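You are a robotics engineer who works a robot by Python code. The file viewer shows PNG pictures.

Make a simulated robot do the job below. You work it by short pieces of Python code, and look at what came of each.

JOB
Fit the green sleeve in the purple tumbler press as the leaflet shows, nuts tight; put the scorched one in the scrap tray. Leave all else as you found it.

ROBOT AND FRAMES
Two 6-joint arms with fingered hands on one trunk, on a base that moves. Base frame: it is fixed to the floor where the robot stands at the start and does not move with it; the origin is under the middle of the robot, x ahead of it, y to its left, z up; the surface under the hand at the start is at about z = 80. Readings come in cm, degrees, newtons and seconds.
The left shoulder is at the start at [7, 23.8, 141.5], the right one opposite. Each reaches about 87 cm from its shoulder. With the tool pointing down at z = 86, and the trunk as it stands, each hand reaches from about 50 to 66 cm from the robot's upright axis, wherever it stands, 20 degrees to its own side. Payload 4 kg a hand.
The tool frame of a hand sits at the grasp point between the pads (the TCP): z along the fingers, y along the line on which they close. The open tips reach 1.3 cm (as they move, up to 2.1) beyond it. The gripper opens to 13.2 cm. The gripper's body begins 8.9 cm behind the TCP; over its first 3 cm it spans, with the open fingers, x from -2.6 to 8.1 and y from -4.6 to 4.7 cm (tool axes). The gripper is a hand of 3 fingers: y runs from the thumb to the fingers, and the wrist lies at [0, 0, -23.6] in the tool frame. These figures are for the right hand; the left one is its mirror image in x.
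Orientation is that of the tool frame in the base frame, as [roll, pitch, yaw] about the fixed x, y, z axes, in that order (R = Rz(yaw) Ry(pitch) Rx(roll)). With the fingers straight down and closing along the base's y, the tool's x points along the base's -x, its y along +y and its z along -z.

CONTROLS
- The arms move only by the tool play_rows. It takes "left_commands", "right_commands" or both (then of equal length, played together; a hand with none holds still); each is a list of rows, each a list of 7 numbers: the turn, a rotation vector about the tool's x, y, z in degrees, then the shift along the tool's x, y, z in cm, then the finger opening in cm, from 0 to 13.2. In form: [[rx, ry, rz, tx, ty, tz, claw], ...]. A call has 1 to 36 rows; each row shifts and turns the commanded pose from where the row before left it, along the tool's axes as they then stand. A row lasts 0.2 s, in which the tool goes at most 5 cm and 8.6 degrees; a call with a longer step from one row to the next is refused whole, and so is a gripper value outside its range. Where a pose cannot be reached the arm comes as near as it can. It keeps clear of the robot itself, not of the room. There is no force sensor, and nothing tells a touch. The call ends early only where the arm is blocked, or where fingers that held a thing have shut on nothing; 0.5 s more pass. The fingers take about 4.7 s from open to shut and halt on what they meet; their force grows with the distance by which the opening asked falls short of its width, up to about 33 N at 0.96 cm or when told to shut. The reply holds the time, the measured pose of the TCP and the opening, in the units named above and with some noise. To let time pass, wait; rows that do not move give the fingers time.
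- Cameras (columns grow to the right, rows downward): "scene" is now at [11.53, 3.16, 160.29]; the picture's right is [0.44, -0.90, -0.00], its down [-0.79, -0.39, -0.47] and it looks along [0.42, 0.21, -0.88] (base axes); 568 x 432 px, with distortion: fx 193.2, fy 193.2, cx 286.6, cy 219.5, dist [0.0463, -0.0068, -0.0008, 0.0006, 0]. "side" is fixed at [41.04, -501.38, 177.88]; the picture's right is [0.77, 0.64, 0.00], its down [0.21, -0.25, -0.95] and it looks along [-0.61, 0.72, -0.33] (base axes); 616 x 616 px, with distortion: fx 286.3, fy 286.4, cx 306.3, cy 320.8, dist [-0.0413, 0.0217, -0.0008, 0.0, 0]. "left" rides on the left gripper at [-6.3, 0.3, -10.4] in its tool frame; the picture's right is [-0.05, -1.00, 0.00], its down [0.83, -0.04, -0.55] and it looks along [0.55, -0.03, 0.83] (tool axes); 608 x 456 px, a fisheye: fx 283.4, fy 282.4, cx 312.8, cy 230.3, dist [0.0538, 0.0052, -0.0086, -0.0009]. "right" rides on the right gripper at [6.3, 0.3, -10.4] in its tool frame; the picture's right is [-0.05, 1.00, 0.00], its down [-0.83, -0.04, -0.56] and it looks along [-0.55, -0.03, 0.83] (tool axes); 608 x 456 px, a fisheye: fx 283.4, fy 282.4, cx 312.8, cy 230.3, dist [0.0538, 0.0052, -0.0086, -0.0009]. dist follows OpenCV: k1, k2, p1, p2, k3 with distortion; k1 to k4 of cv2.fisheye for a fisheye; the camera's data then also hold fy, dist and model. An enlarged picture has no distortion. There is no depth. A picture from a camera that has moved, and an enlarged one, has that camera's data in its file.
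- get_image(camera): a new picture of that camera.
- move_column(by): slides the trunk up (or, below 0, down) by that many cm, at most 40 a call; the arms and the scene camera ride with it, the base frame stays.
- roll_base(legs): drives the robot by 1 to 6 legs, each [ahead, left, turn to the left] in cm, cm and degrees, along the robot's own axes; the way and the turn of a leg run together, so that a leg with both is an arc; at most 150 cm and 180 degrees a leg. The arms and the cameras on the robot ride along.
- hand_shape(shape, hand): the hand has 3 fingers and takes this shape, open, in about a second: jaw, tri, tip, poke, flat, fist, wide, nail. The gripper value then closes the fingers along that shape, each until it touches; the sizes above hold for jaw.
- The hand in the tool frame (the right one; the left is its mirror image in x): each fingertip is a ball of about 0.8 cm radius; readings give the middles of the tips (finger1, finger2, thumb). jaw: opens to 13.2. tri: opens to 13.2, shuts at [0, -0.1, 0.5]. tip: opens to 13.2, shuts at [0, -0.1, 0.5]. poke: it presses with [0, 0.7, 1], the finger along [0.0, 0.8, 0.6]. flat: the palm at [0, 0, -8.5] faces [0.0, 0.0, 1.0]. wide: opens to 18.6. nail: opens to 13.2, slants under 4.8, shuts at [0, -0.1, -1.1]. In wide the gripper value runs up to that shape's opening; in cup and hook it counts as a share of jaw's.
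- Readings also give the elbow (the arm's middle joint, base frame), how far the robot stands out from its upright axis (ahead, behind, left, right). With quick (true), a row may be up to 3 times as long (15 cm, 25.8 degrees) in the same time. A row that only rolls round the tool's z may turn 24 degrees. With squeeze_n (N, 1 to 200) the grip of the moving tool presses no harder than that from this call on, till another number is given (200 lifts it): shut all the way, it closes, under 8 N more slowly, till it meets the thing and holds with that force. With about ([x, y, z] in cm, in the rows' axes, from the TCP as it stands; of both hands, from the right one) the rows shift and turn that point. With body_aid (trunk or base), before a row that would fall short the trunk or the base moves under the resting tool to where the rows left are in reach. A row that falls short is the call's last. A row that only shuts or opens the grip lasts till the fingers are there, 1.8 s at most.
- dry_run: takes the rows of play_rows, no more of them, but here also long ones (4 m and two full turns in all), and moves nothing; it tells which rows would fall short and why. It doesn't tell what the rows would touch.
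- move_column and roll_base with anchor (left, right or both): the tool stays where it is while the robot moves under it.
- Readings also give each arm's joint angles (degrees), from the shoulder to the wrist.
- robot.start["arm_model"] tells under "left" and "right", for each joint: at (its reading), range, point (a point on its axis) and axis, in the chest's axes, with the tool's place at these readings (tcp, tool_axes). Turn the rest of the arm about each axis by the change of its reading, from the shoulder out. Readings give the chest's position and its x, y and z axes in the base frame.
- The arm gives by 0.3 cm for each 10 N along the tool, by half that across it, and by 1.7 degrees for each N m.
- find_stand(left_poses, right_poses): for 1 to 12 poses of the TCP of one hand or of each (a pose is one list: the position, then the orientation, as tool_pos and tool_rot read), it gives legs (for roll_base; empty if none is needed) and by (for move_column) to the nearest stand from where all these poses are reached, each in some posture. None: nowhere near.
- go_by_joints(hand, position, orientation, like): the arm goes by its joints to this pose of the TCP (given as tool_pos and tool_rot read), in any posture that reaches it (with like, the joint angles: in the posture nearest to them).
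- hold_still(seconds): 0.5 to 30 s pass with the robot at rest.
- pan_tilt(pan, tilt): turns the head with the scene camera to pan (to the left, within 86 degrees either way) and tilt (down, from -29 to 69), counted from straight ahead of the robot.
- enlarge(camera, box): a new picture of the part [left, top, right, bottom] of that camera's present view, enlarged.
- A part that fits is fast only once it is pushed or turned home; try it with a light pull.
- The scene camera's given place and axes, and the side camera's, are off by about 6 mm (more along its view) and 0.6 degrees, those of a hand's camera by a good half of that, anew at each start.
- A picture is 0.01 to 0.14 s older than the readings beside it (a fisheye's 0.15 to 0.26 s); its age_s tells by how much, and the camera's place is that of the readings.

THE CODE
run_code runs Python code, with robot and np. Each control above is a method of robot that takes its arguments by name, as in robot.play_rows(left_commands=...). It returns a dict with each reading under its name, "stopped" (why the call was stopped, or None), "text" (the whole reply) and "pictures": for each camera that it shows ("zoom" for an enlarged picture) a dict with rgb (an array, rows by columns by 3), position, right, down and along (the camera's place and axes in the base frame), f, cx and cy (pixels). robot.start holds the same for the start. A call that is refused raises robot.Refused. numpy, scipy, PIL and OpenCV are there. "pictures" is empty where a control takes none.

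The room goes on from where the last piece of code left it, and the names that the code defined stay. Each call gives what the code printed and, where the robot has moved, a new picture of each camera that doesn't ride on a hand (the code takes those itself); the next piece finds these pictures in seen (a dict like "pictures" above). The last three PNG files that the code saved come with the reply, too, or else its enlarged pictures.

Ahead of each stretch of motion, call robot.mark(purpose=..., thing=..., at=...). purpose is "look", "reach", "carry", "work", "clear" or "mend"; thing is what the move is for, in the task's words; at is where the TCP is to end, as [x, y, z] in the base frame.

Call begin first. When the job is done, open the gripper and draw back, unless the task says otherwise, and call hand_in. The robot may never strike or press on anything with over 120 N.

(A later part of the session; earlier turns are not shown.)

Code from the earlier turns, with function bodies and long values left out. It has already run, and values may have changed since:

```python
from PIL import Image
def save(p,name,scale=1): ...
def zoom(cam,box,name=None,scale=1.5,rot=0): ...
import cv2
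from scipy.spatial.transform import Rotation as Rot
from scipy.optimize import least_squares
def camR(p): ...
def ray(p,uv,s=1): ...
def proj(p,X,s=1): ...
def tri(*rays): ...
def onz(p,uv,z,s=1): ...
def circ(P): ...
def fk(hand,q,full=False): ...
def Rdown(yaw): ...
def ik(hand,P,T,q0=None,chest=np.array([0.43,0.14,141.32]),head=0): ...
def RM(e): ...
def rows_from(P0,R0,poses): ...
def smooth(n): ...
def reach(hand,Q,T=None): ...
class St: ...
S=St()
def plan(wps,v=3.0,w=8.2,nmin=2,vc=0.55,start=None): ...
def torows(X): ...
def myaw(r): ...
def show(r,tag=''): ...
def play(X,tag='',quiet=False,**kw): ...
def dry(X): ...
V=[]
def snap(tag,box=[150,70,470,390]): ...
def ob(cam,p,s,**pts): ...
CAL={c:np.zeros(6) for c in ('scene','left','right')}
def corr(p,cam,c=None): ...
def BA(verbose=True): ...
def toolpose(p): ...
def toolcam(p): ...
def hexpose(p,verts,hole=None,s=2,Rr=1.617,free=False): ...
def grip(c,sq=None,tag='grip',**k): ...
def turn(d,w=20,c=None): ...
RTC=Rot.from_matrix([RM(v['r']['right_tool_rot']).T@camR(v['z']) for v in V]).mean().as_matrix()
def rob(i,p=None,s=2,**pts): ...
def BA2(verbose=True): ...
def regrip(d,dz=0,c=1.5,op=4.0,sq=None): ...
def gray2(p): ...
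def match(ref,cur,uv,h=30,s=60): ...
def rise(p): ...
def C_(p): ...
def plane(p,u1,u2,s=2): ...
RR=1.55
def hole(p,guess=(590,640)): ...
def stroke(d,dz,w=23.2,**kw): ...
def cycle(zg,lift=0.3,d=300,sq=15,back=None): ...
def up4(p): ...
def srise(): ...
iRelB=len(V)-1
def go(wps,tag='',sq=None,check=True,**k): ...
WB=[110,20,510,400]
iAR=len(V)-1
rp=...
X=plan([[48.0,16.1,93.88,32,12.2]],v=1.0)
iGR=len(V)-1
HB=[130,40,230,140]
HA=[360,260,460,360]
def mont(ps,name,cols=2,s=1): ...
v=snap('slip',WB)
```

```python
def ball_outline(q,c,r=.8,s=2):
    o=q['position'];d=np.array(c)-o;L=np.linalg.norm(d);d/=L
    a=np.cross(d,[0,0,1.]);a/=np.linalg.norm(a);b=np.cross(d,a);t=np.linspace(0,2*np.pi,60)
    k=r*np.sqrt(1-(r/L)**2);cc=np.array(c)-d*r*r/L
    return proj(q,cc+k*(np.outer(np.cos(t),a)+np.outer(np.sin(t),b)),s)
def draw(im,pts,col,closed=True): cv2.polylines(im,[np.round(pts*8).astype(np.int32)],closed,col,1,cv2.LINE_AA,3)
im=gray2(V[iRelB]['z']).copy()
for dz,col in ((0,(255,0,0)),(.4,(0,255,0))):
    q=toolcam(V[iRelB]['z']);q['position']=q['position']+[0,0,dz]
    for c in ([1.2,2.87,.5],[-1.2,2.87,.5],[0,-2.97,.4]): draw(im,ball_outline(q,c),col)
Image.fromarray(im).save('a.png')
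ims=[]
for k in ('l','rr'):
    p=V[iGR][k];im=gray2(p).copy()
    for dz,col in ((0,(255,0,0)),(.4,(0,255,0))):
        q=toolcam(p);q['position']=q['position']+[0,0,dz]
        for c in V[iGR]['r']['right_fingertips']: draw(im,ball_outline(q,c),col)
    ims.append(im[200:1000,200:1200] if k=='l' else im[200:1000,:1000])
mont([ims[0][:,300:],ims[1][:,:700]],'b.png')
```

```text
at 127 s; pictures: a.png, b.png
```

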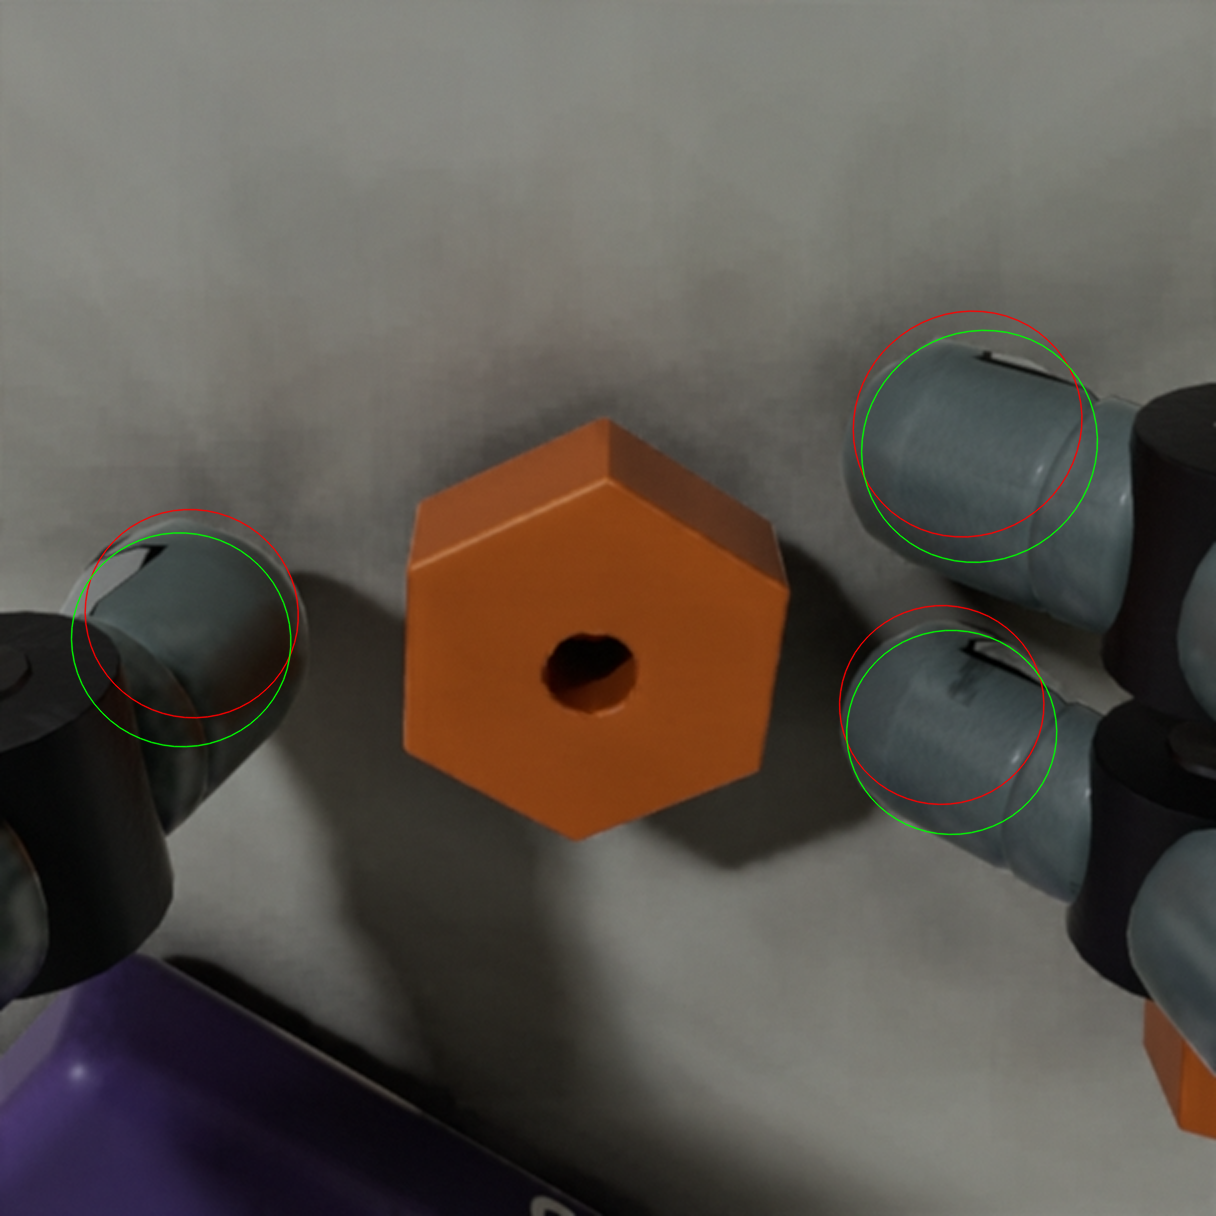

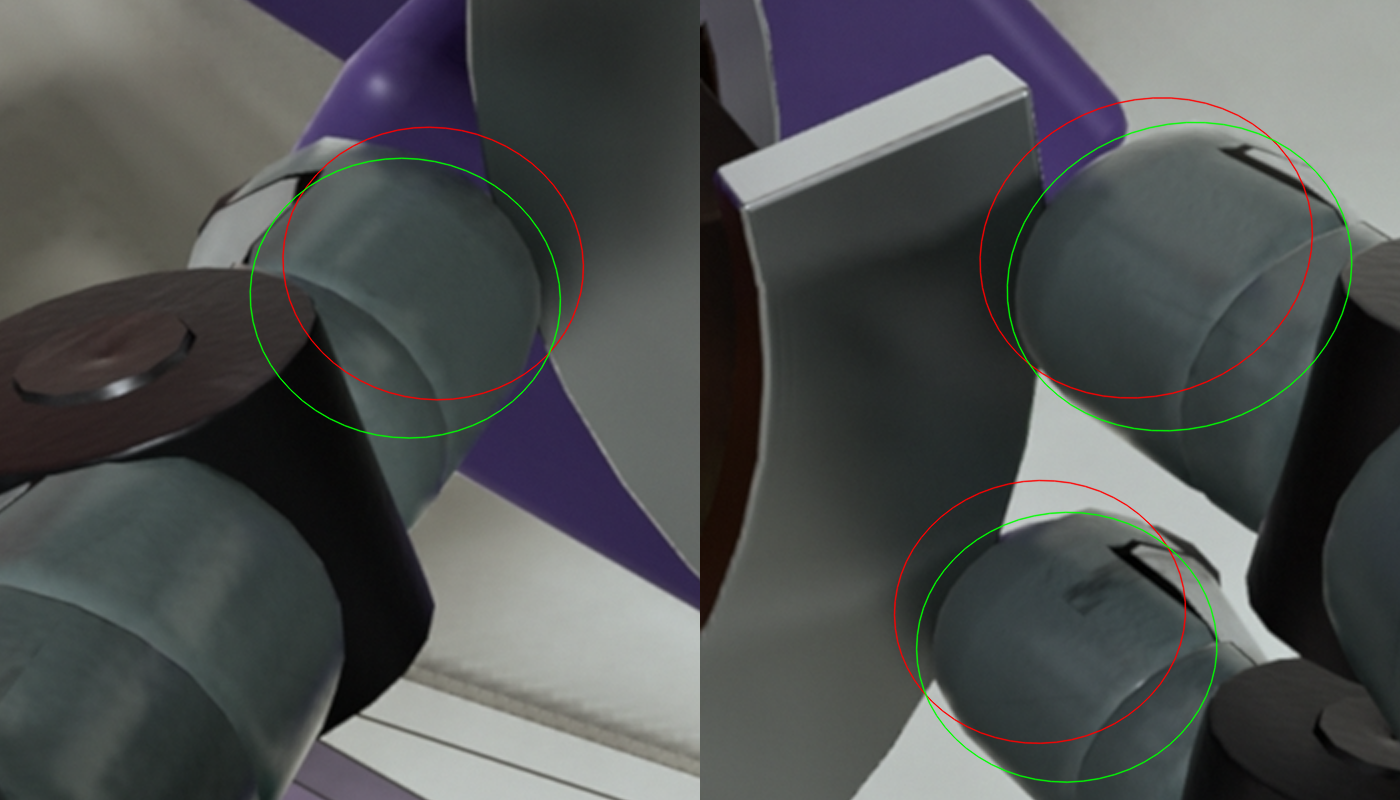

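```python
CAL['right'][:3]+=RTC.T@np.array([0,0,.4]);CALR=CAL['right'].copy()
# ring model: u toward the left tab, w toward the gap (front); fit its sizes over three views
obs={iAR:rp,
 iGR:dict(rtf=(218,214),rtb=(157,376),rtfi=(436,395),ro=(730,336),ri=(697,437),li=(821,559),lo=(901,524),ltfi=(847,733),ltf=(933,802),ltb=(845,860),ltbi=(757,799)),
 len(V)-1:dict(rtf=(274,228),rtb=(213,371),rtfi=(460,387),rtbi=(386,499),ro=(724,334),ri=(695,423),li=(808,535),lo=(879,503),ltb=(833,823),ltbi=(750,763))}
def ringpts(m):
    L,w,Ro,Ri,g=m;g=np.radians(g);ui=np.sqrt(Ro**2-w**2)
    return dict(ltf=(L,w),ltb=(L,-w),rtf=(-L,w),rtb=(-L,-w),ltfi=(ui,w),ltbi=(ui,-w),rtfi=(-ui,w),rtbi=(-ui,-w),lo=(Ro*np.sin(g),Ro*np.cos(g)),ro=(-Ro*np.sin(g),Ro*np.cos(g)),li=(Ri*np.sin(g),Ri*np.cos(g)),ri=(-Ri*np.sin(g),Ri*np.cos(g)),hA=(7.21,0),hB=(-7.21,0))
def ringX(x,uw,h=0):
    uw=np.atleast_2d(np.array(uw,float));a=np.radians(x[3])
    L=np.outer(uw[:,0],[np.cos(a),np.sin(a),0])+np.outer(uw[:,1],[np.sin(a),-np.cos(a),0])+[0,0,-h]
    if len(x)>4: L=Rot.from_rotvec(np.radians([x[4],x[5],0])).apply(L)
    return L+x[:3]
def f(y):
    M=ringpts([8.97,*y[:4]]);e=[]
    for j,(i,o) in enumerate(obs.items()):
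        e+=list((proj(toolcam(V[i]['z']),ringX(y[4+6*j:10+6*j],[M[k] for k in o]),2)-np.array(list(o.values()))).ravel())
    return e
s=least_squares(f,[1.38,5.55,4.05,24]+[0,0,2,134,0,0]*3);print(s.x[:4],np.sqrt(np.mean(s.fun**2)));RP3=s.x[4:].reshape(3,6);print(RP3)
RM_=[8.97,*s.x[:4]];RPT=ringpts(RM_)
def ringpose(p,o,s=2,free=True,x0=[0,0,1,134]):
    r=least_squares(lambda x:(proj(toolcam(p),ringX(x,[RPT[k] for k in o]),s)-np.array(list(o.values()))).ravel(),list(x0)+([0,0] if free else []));return r.x,round(float(np.sqrt(np.mean(r.fun**2))),1)
for j,(pb,ub,pa,ua,sc) in enumerate([(V[iAR]['z'],(320,367),V[iAR]['z'],(825,761),2),(V[iGR]['hB'],(269,431),V[iGR]['hA'],(319,195),1),(V[-1]['hB'],(359,412),V[-1]['hA'],(358,270),1)]):
    x=RP3[j];hb,ha=ringX(x,[RPT['hB'],RPT['hA']])
    for hs in (1.2,1.3):
        b=onz(toolcam(pb),ub,hb[2]-hs,sc);a=onz(toolcam(pa),ua,ha[2]-hs,sc);print(j,hs,'studs mid',(a+b)/2,np.linalg.norm(a-b).round(2),'B-hole',b-hb,'A-hole',a-ha)
print(proj(toolcam(V[iGR]['hB']),ringX(RP3[1],RPT['hB'])),proj(toolcam(V[iGR]['hA']),ringX(RP3[1],RPT['hA'])))
```

```text
[ 1.36  5.6   4.06 24.49] 1.1383194658819735
[[  0.12  -0.05   3.17 133.68   0.7   -0.06]
 [ -0.01   0.06   0.88 133.71   0.98  -0.25]
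 [ -0.05   0.15   2.28 133.69   1.16  -0.37]]
0 1.2 studs mid [ 0.28 -0.08  1.97] 14.08 B-hole [ 0.04  0.08 -1.2 ] A-hole [ 0.28 -0.15 -1.2 ]
0 1.3 studs mid [ 0.33 -0.08  1.87] 13.96 B-hole [ 0.04  0.13 -1.3 ] A-hole [ 0.37 -0.19 -1.3 ]
1 1.2 studs mid [ 0.04 -0.04 -0.32] 14.33 B-hole [ 0.03 -0.07 -1.2 ] A-hole [ 0.09 -0.14 -1.2 ]
1 1.3 studs mid [ 0.1  -0.04 -0.42] 14.18 B-hole [ 0.04 -0.01 -1.3 ] A-hole [ 0.2  -0.19 -1.3 ]
2 1.2 studs mid [0.01 0.05 1.08] 14.35 B-hole [ 0.05 -0.07 -1.2 ] A-hole [ 0.08 -0.13 -1.2 ]
2 1.3 studs mid [0.06 0.05 0.98] 14.22 B-hole [ 0.06 -0.02 -1.3 ] A-hole [ 0.17 -0.18 -1.3 ]
[[347.11 415.87]] [[294.43 115.15]]
at 127 s; pictures: none, as the robot has not moved
```

```python
S.P=np.array([48.07,16.11,95.42]);S.R=RM(S.last['right_tool_rot']);S.yaw=32.1;S.c=9.5
robot.mark(purpose='mend',thing='clamp ring',at=[48.1,16.07,93.3])
X=np.vstack([[[48.07,16.11,95.42,32.0,12.2]],plan([[48.1,16.07,93.3,32,12.2]],v=.9,start=[48.07,16.11,95.42,32.0,12.2])])
rows=torows(X);rows[0][:6]=[0]*6
X0=X[:1];r=robot.play_rows(right_commands=[[0,0,0,0,0,0,12.2]]+torows(X[1:])+[[0,0,0,0,0,0,12.2]])
S.P=X[-1,:3].copy();S.yaw=32.;S.R=Rdown(32);S.c=12.2;S.last=r;show(r)
v=snap('ring2open',WB);save(v['z'],'a.png',2)
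def track(ref,cur,o,h=22,s=25):
    A,B=gray2(ref),gray2(cur);out={}
    for k,uv in o.items():
        try: d,m=match(A,B,(int(uv[0]),int(uv[1])),h,s)
        except Exception: continue
        if m>.9: out[k]=tuple(np.array(uv)+d)
    return out
o=track(V[iGR]['z'],v['z'],obs[iGR]);print(o,ringpose(v['z'],o))
v['hB']=zoom('right',HB);v['hA']=zoom('right',HA);mont([v['hB'],v['hA']],'b.png')
```

```text
t 129.0 cmd [48.1  16.07 93.3 ] 32.0 | pos [48.12, 15.96, 93.31] yaw 32.1 tilt [-0.24  0.2 ] open 12.18 tips [[1.18, 6.98, 0.53], [-1.18, 6.94, 0.54], [0.09, -7.01, 0.36]] q [4.3, 37.7, 0.0, 76.7, 38.1, -83.8, -103.4] 
{'rtf': (np.int64(217), np.int64(215)), 'rtb': (np.int64(153), np.int64(382)), 'rtfi': (np.int64(440), np.int64(401)), 'ro': (np.int64(740), np.int64(340)), 'ri': (np.int64(707), np.int64(443)), 'li': (np.int64(833), np.int64(567)), 'ltfi': (np.int64(857), np.int64(743)), 'ltb': (np.int64(853), np.int64(870)), 'ltbi': (np.int64(765), np.int64(809))} (array([ -0.06,   0.19,   0.56, 133.71,   0.75,  -0.12]), 1.0)
at 129 s; pictures: scene, side, a.png, b.png
```

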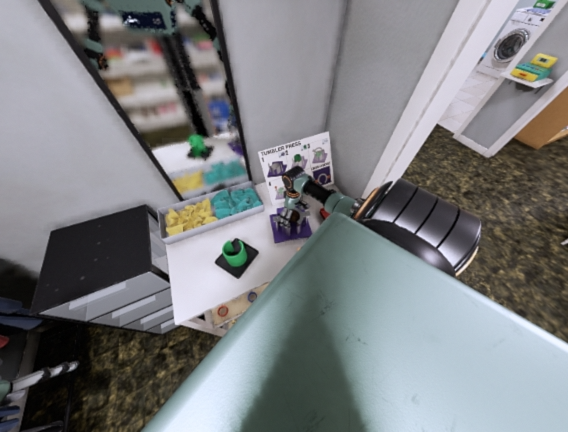

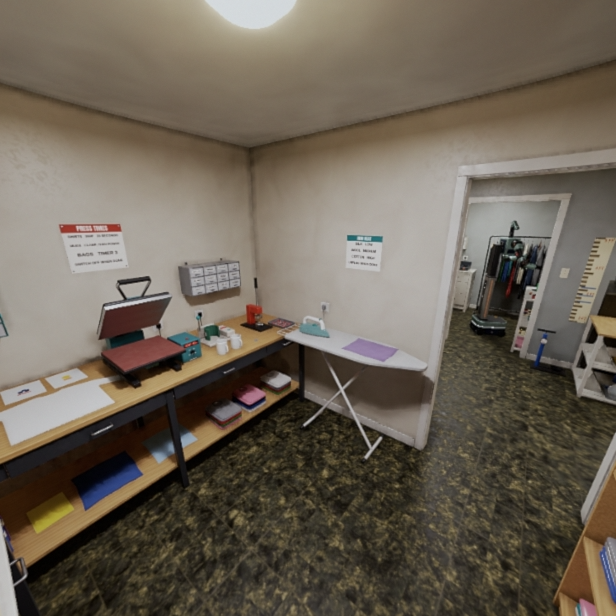

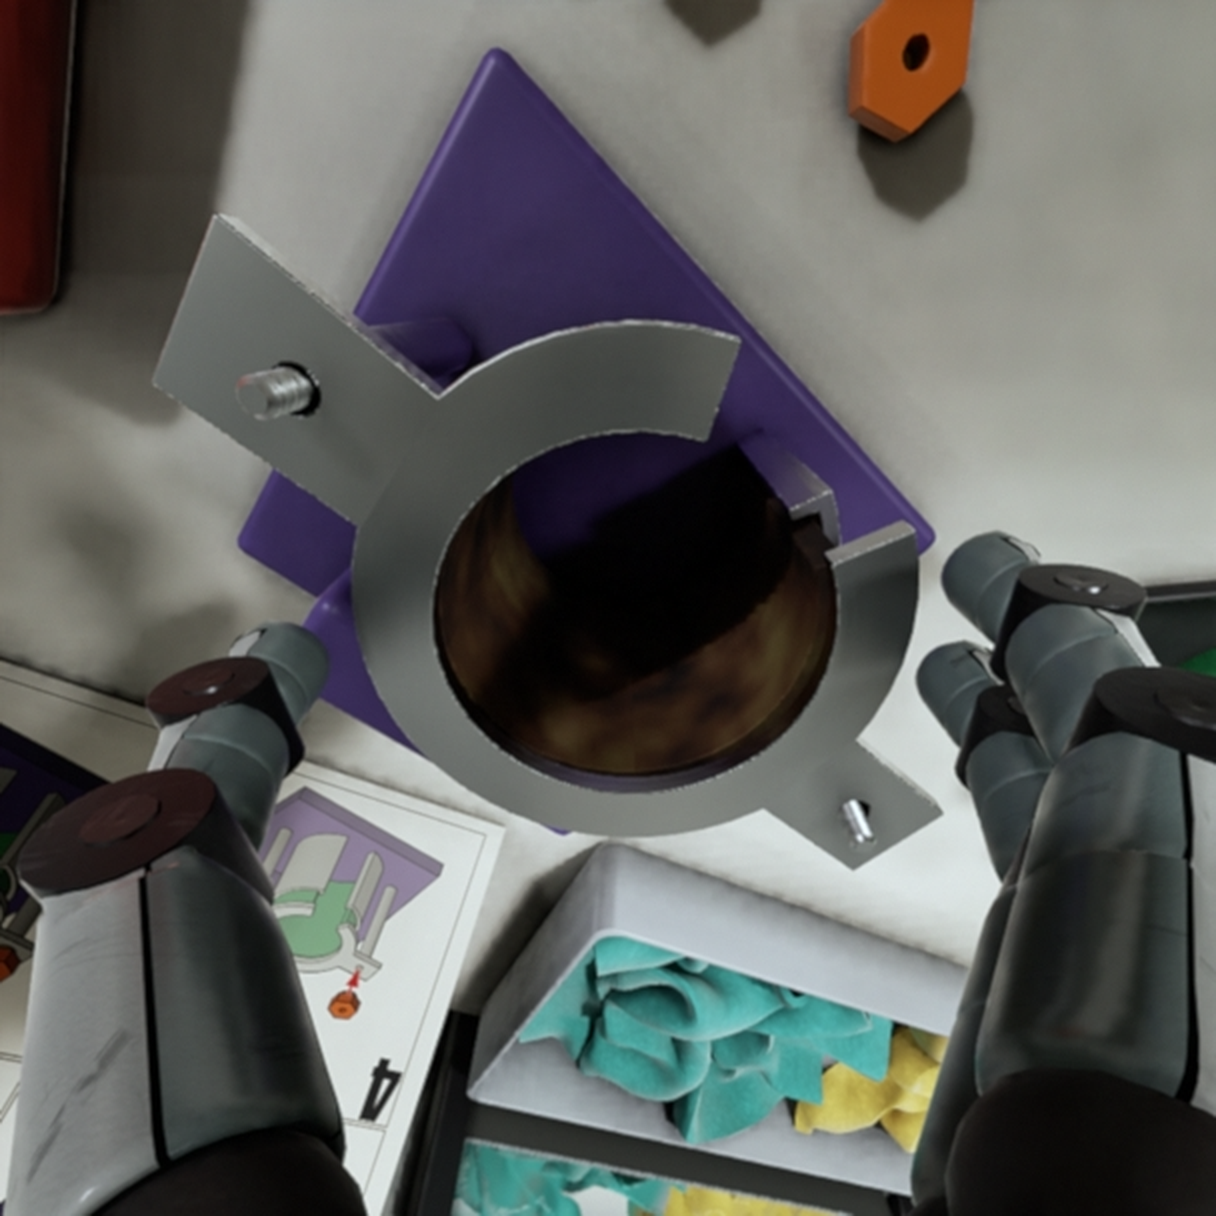

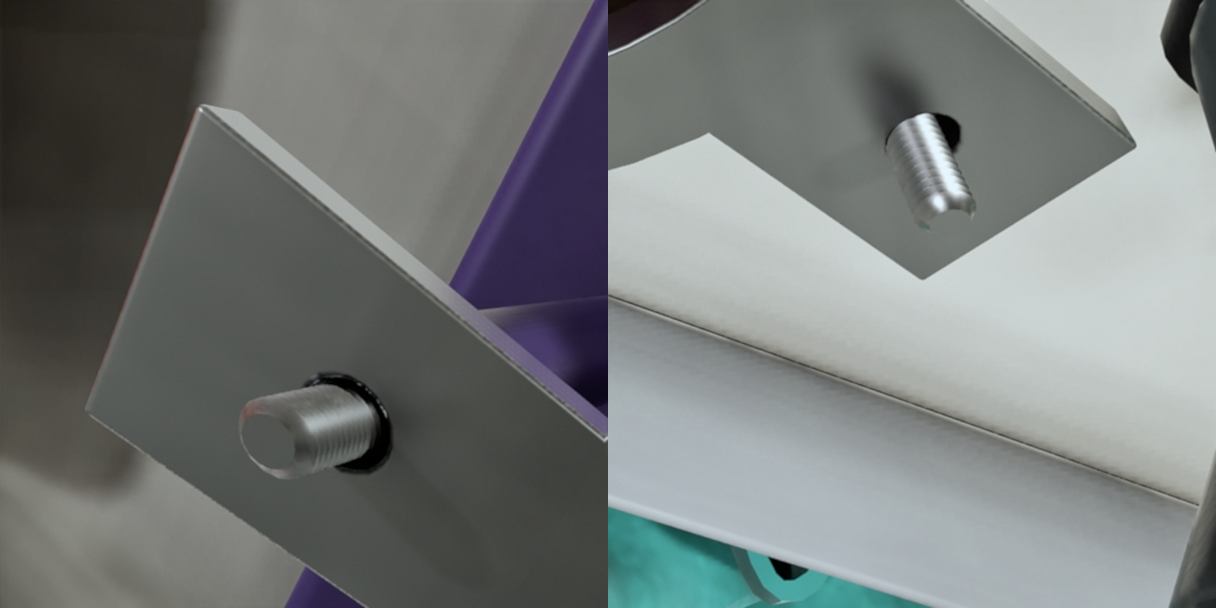

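```python
play([[48.1,16.07,93.03,32,11.9],[48.1,16.07,93.03,32,9.8]],squeeze_n=14)
v=snap('gripRing2',WB);iGR2=len(V)-1
o2=track(V[iGR2-1]['z'],v['z'],o);rp_=ringpose(v['z'],o2);print(len(o2),rp_)
v['hB']=zoom('right',HB);v['hA']=zoom('right',HA)
assert rp_[0][2]<.45
robot.mark(purpose='carry',thing='clamp ring',at=[34.3,13.6,82.6])
go([[48.1,16.07,95.3,32,9.8]],v=.45)
v=snap('liftRing',WB);save(v['z'],'a.png',2);iLR=len(V)-1
o3=track(V[iGR2]['z'],v['z'],o2);print(len(o3),ringpose(v['z'],o3))
v['hB']=zoom('right',HB);v['hA']=zoom('right',HA)
mont([V[iGR2]['hB'],V[iGR2]['hA'],v['hB'],v['hA']],'b.png')
S9=zoom('scene',[265,188,315,238],'c.png',2)
```

```text
t 130.3 cmd [48.1  16.07 93.03] 32.0 | pos [48.25, 16.04, 93.26] yaw 32.0 tilt [-0.19  0.12] open 10.96 tips [[1.25, 6.07, 0.62], [-1.21, 6.12, 0.58], [-0.02, -6.15, 0.48]] q [4.5, 37.4, 0.0, 76.3, 37.8, -83.6, -103.5] 
8 (array([ -0.06,   0.18,   0.33, 134.56,   2.23,  -1.26]), 6.3)
 t 131.7 cmd [48.1  16.07 95.3 ] 32.0 | pos [48.37, 16.16, 95.48] yaw 32.0 tilt [-0.24  0.2 ] open 10.88 tips [[1.25, 6.07, 0.62], [-1.21, 6.12, 0.58], [-0.02, -6.15, 0.48]] q [3.7, 39.8, 0.0, 80.2, 40.0, -86.2, -101.5] 
7 (array([ -0.04,   0.12,   0.69, 134.09,  -5.74,   1.52]), 7.3)
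at 132 s; pictures: scene, side, a.png, b.png, c.png
```

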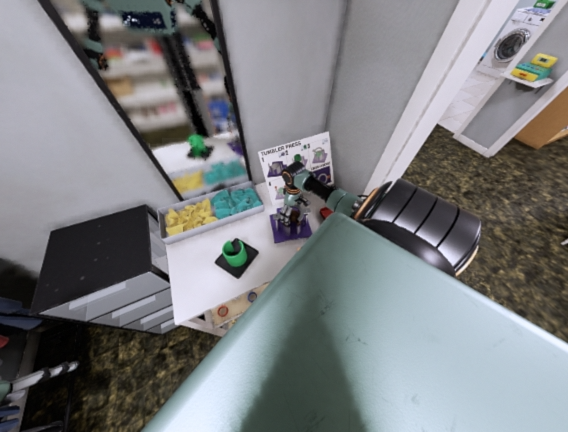

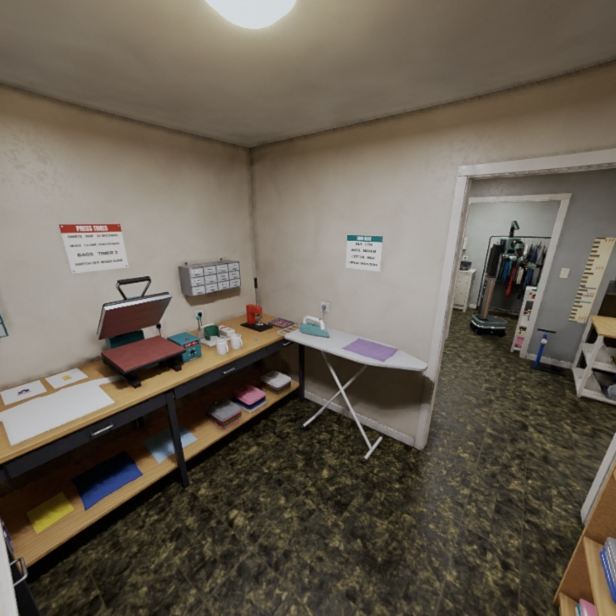

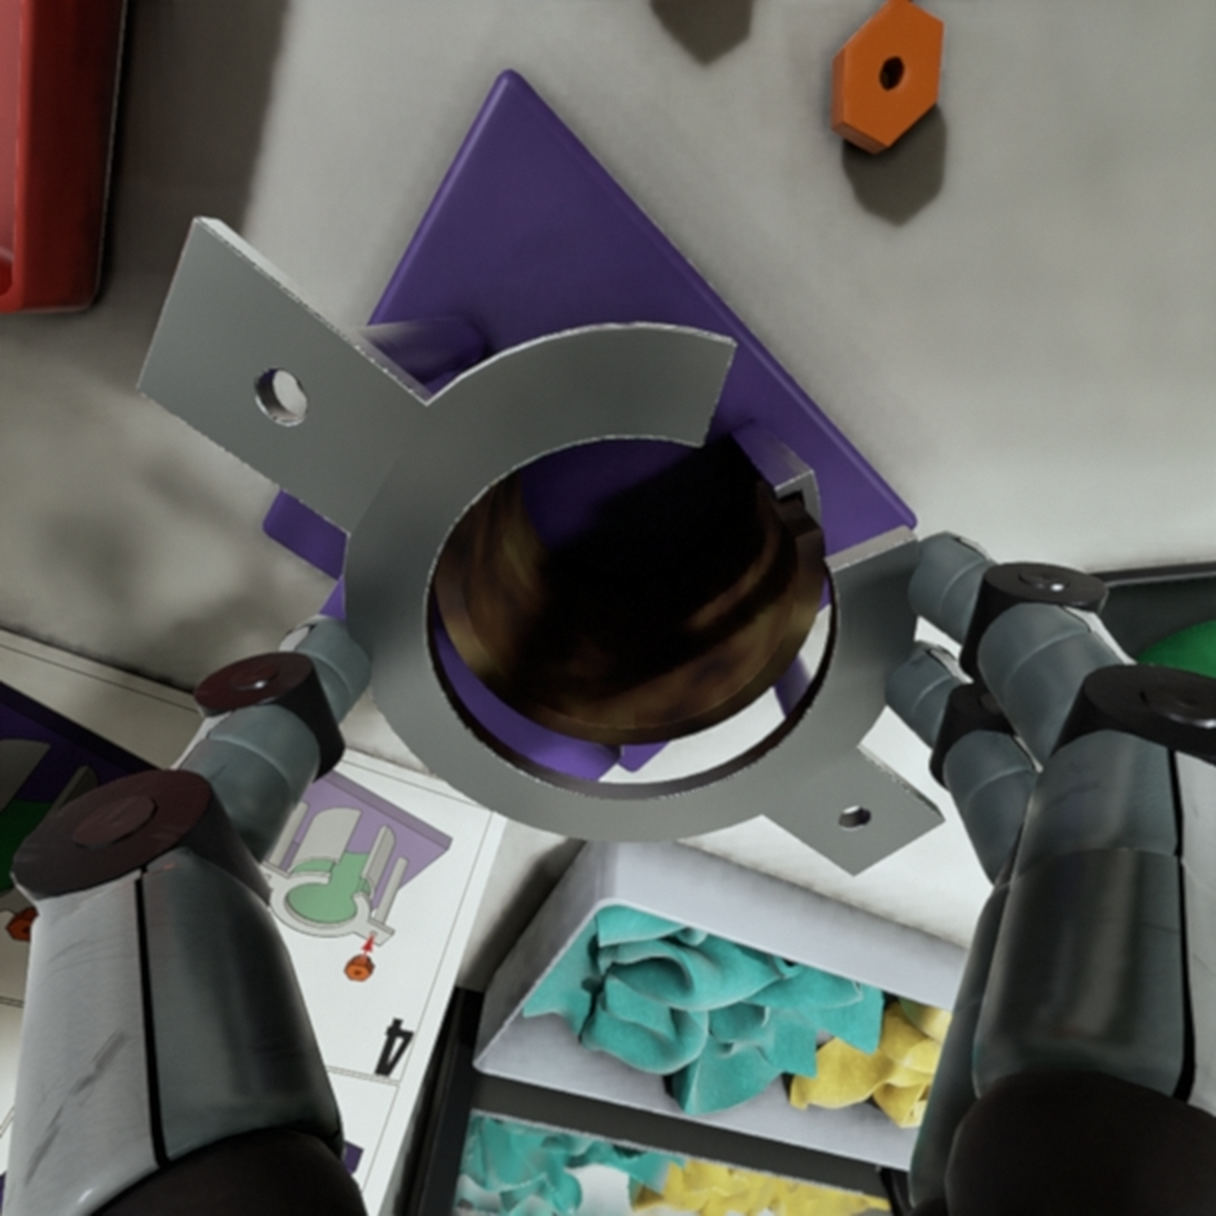

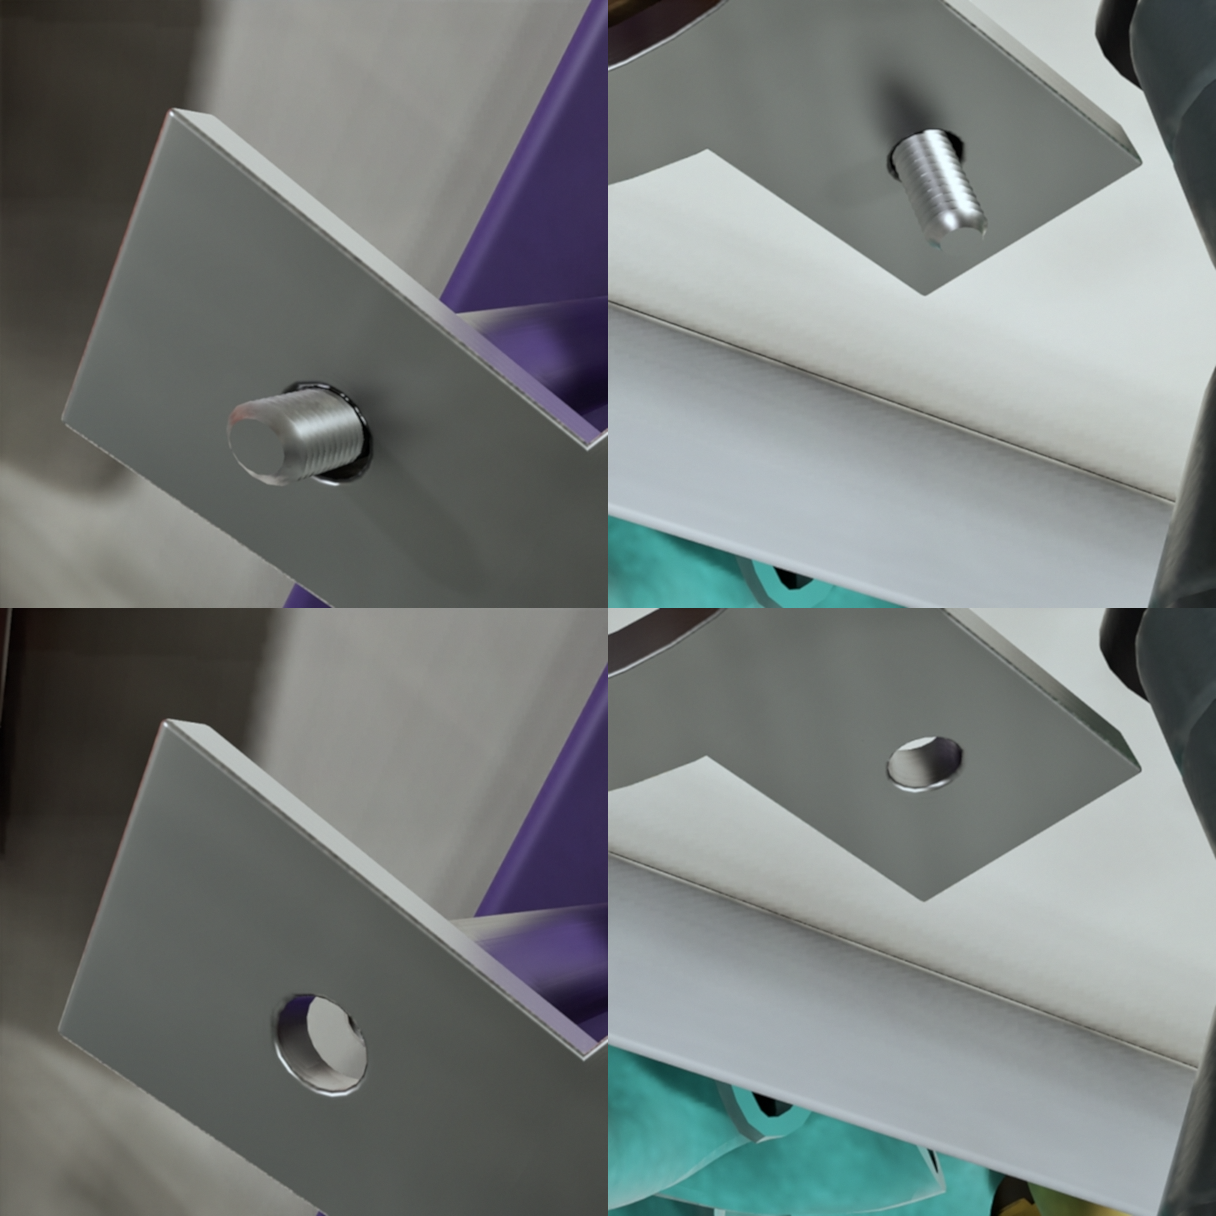

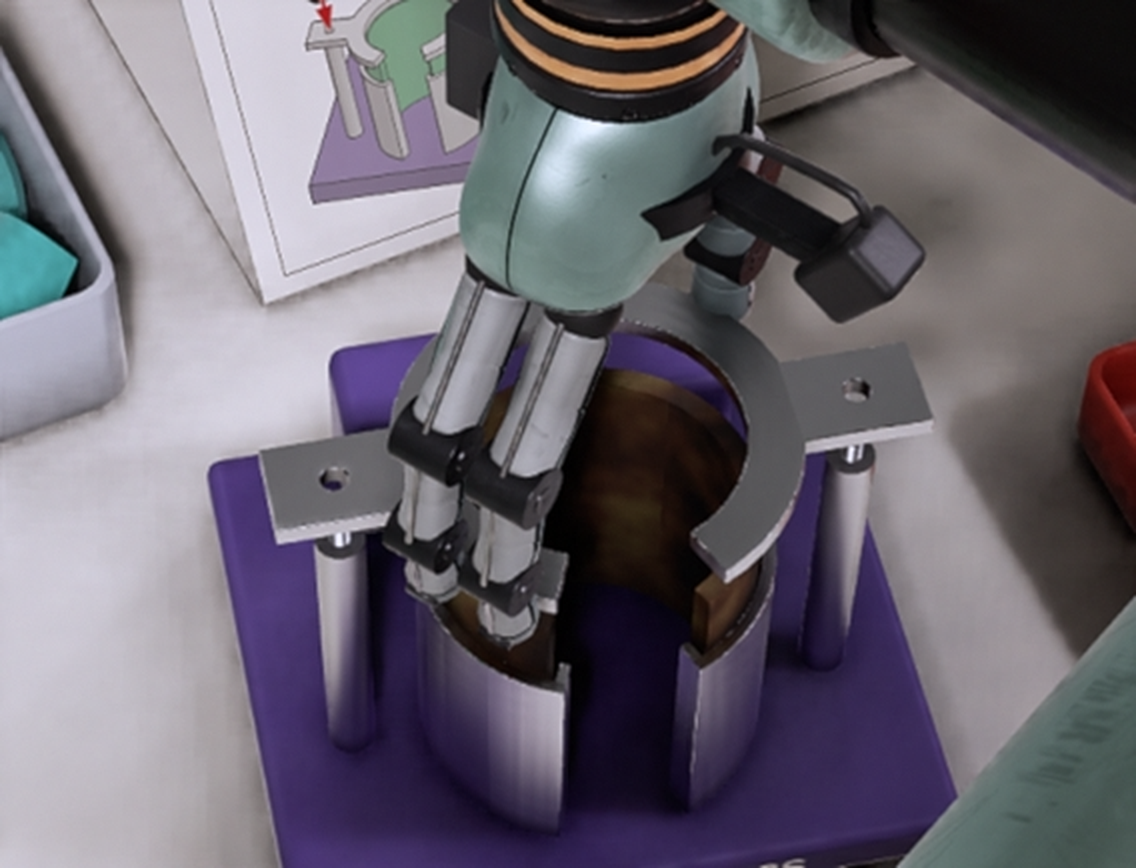

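```python
oL=dict(rtf=(198,218),rtb=(138,387),rtfi=(428,407),rtbi=(348,535),ro=(737,344),ri=(703,447),li=(832,574),ltfi=(860,746),ltf=(945,820),ltb=(855,876),ltbi=(766,815))
RINGREF=ringpose(V[iLR]['z'],oL);print(RINGREF)
go([[47.6,16.0,96.8,32,9.8],[40,14.7,96.8,32,9.8],[35,13.8,93.5,32,9.8],[34.25,13.6,85.2,32,9.8]],v=2.0)
v=snap('ringOverNuts',WB);save(v['z'],'a.png',2)
S9=zoom('scene',[265,188,315,238],'c.png',2)
```

```text
(array([ -0.08,   0.12,   0.32, 133.34,   0.48,   0.5 ]), 1.6)
 t 134.9 cmd [34.25 13.6  85.2 ] 32.0 | pos [34.32, 13.58, 85.26] yaw 32.0 tilt [-0.05  0.08] open 10.88 tips [[1.25, 6.07, 0.62], [-1.21, 6.12, 0.58], [-0.02, -6.15, 0.48]] q [-20.8, 37.1, 0.0, 88.6, 37.5, -68.0, -96.2]
at 135 s; pictures: scene, side, a.png, c.png
```

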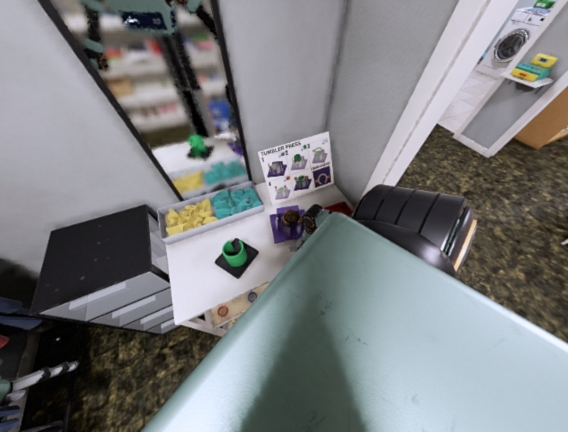

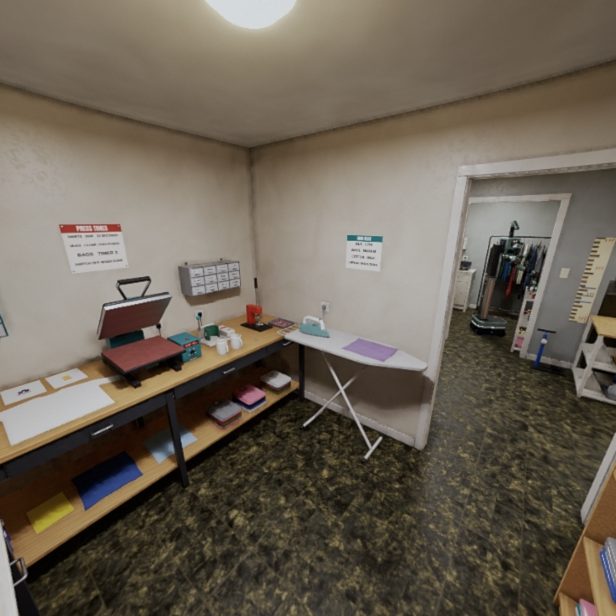

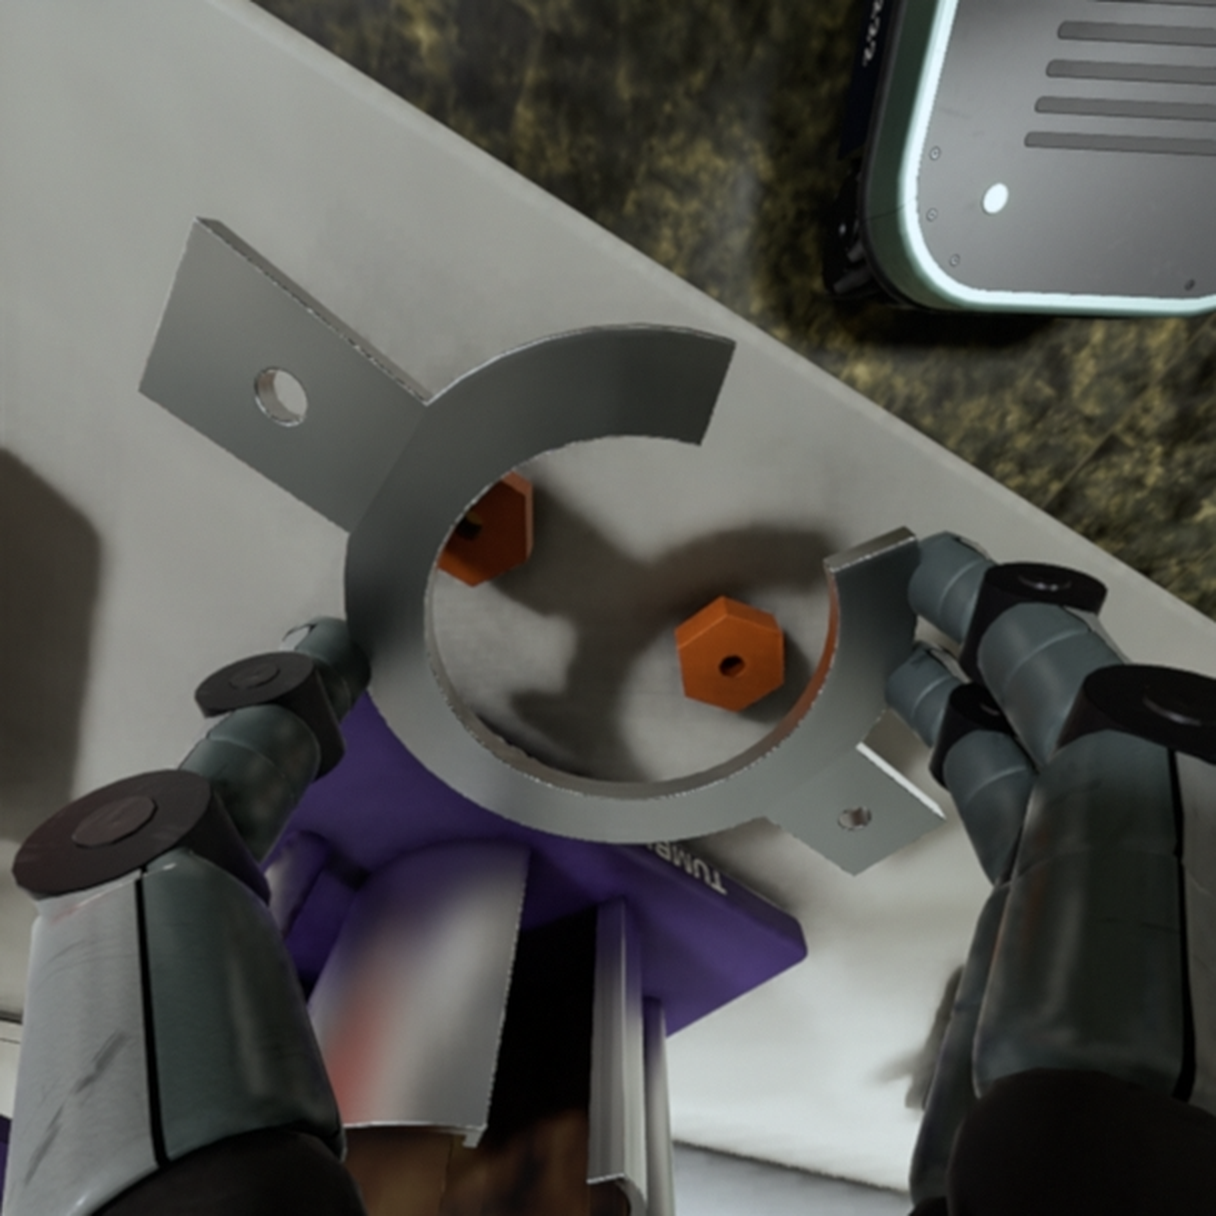

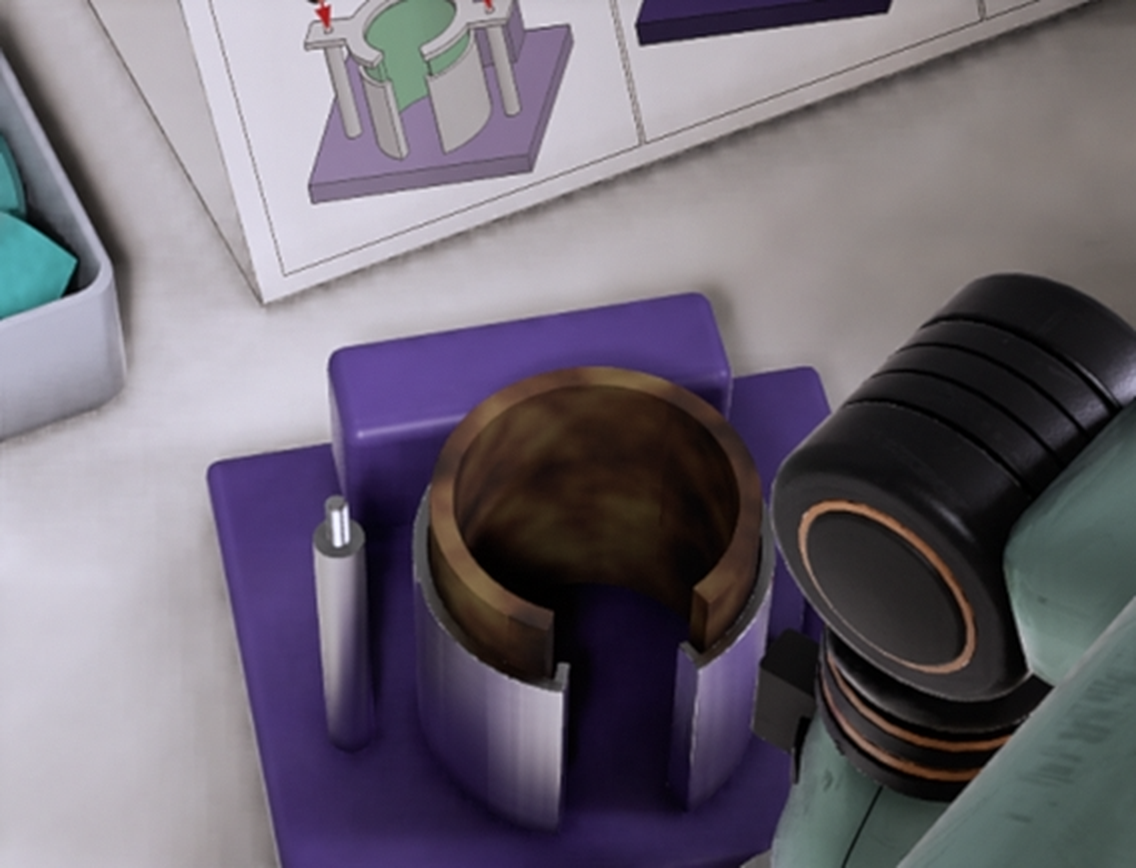

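```python
p=V[-1]['z']
hA=hexpose(p,[(723,614),(776,631),(784,682),(737,712),(686,697),(676,649)],(732,665),Rr=RR);print(hA)
zN=hA[0][2];q=toolcam(p)
for zz in (zN,3.5):
    a=onz(q,(732,665),zz,2);b=onz(q,(468,526),zz,2)
    com=ringX(RINGREF[0],[(0,-.51)])[0]
    print(a,b,(a+b)/2,com,'shift world',S.R@((a+b)/2-com))
# ring thickness from its end face
print([onz(q,(826,561),z,2) for z in (.8,.9,1.0)],onz(q,(832,574),.35,2))
```

```text
(array([-2.52,  2.69,  3.69, -9.37]), 1.1)
[-2.51  2.73  3.69] [ 1.62 -3.62  3.69] [-0.44 -0.45  3.69] [-0.45 -0.23  0.32] shift world [ 0.11 -0.19 -3.37]
[-2.39  2.69  3.5 ] [ 1.68 -3.56  3.5 ] [-0.35 -0.44  3.5 ] [-0.45 -0.23  0.32] shift world [ 0.03 -0.22 -3.18]
[array([1.49, 3.87, 0.8 ]), array([1.45, 3.91, 0.9 ]), array([1.41, 3.94, 1.  ])] [1.41 3.87 0.35]
at 135 s; pictures: none, as the robot has not moved
```

```python
go([[34.32,13.42,82.5,32,9.8]],v=.7)
v=snap('ringSet',WB);save(v['z'],'a.png',1.5);iRS=len(V)-1
robot.mark(purpose='clear',thing='clamp ring',at=[34.32,13.42,82.5])
play([[*S.P,32,11.4],[*S.P,32,12.2]])
v=snap('ringRel',WB);save(v['z'],'b.png',2);iRR=len(V)-1
```

```text
t 136.2 cmd [34.32 13.42 82.5 ] 32.0 | pos [34.39, 13.5, 82.79] yaw 32.0 tilt [ 0. -0.] open 10.83 tips [[1.25, 6.07, 0.62], [-1.21, 6.12, 0.58], [-0.02, -6.15, 0.48]] q [-18.0, 33.8, 0.0, 82.1, 35.5, -65.4, -100.1] 
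 t 137.5 cmd [34.32 13.42 82.5 ] 32.0 | pos [34.33, 13.45, 82.54] yaw 32.0 tilt [-0.05  0.08] open 12.21 tips [[1.2, 6.93, 0.6], [-1.2, 6.84, 0.65], [-0.02, -6.95, 0.47]] q [-18.0, 33.7, 0.0, 81.9, 35.5, -65.3, -100.2]
at 138 s; pictures: scene, side, a.png, b.png
```

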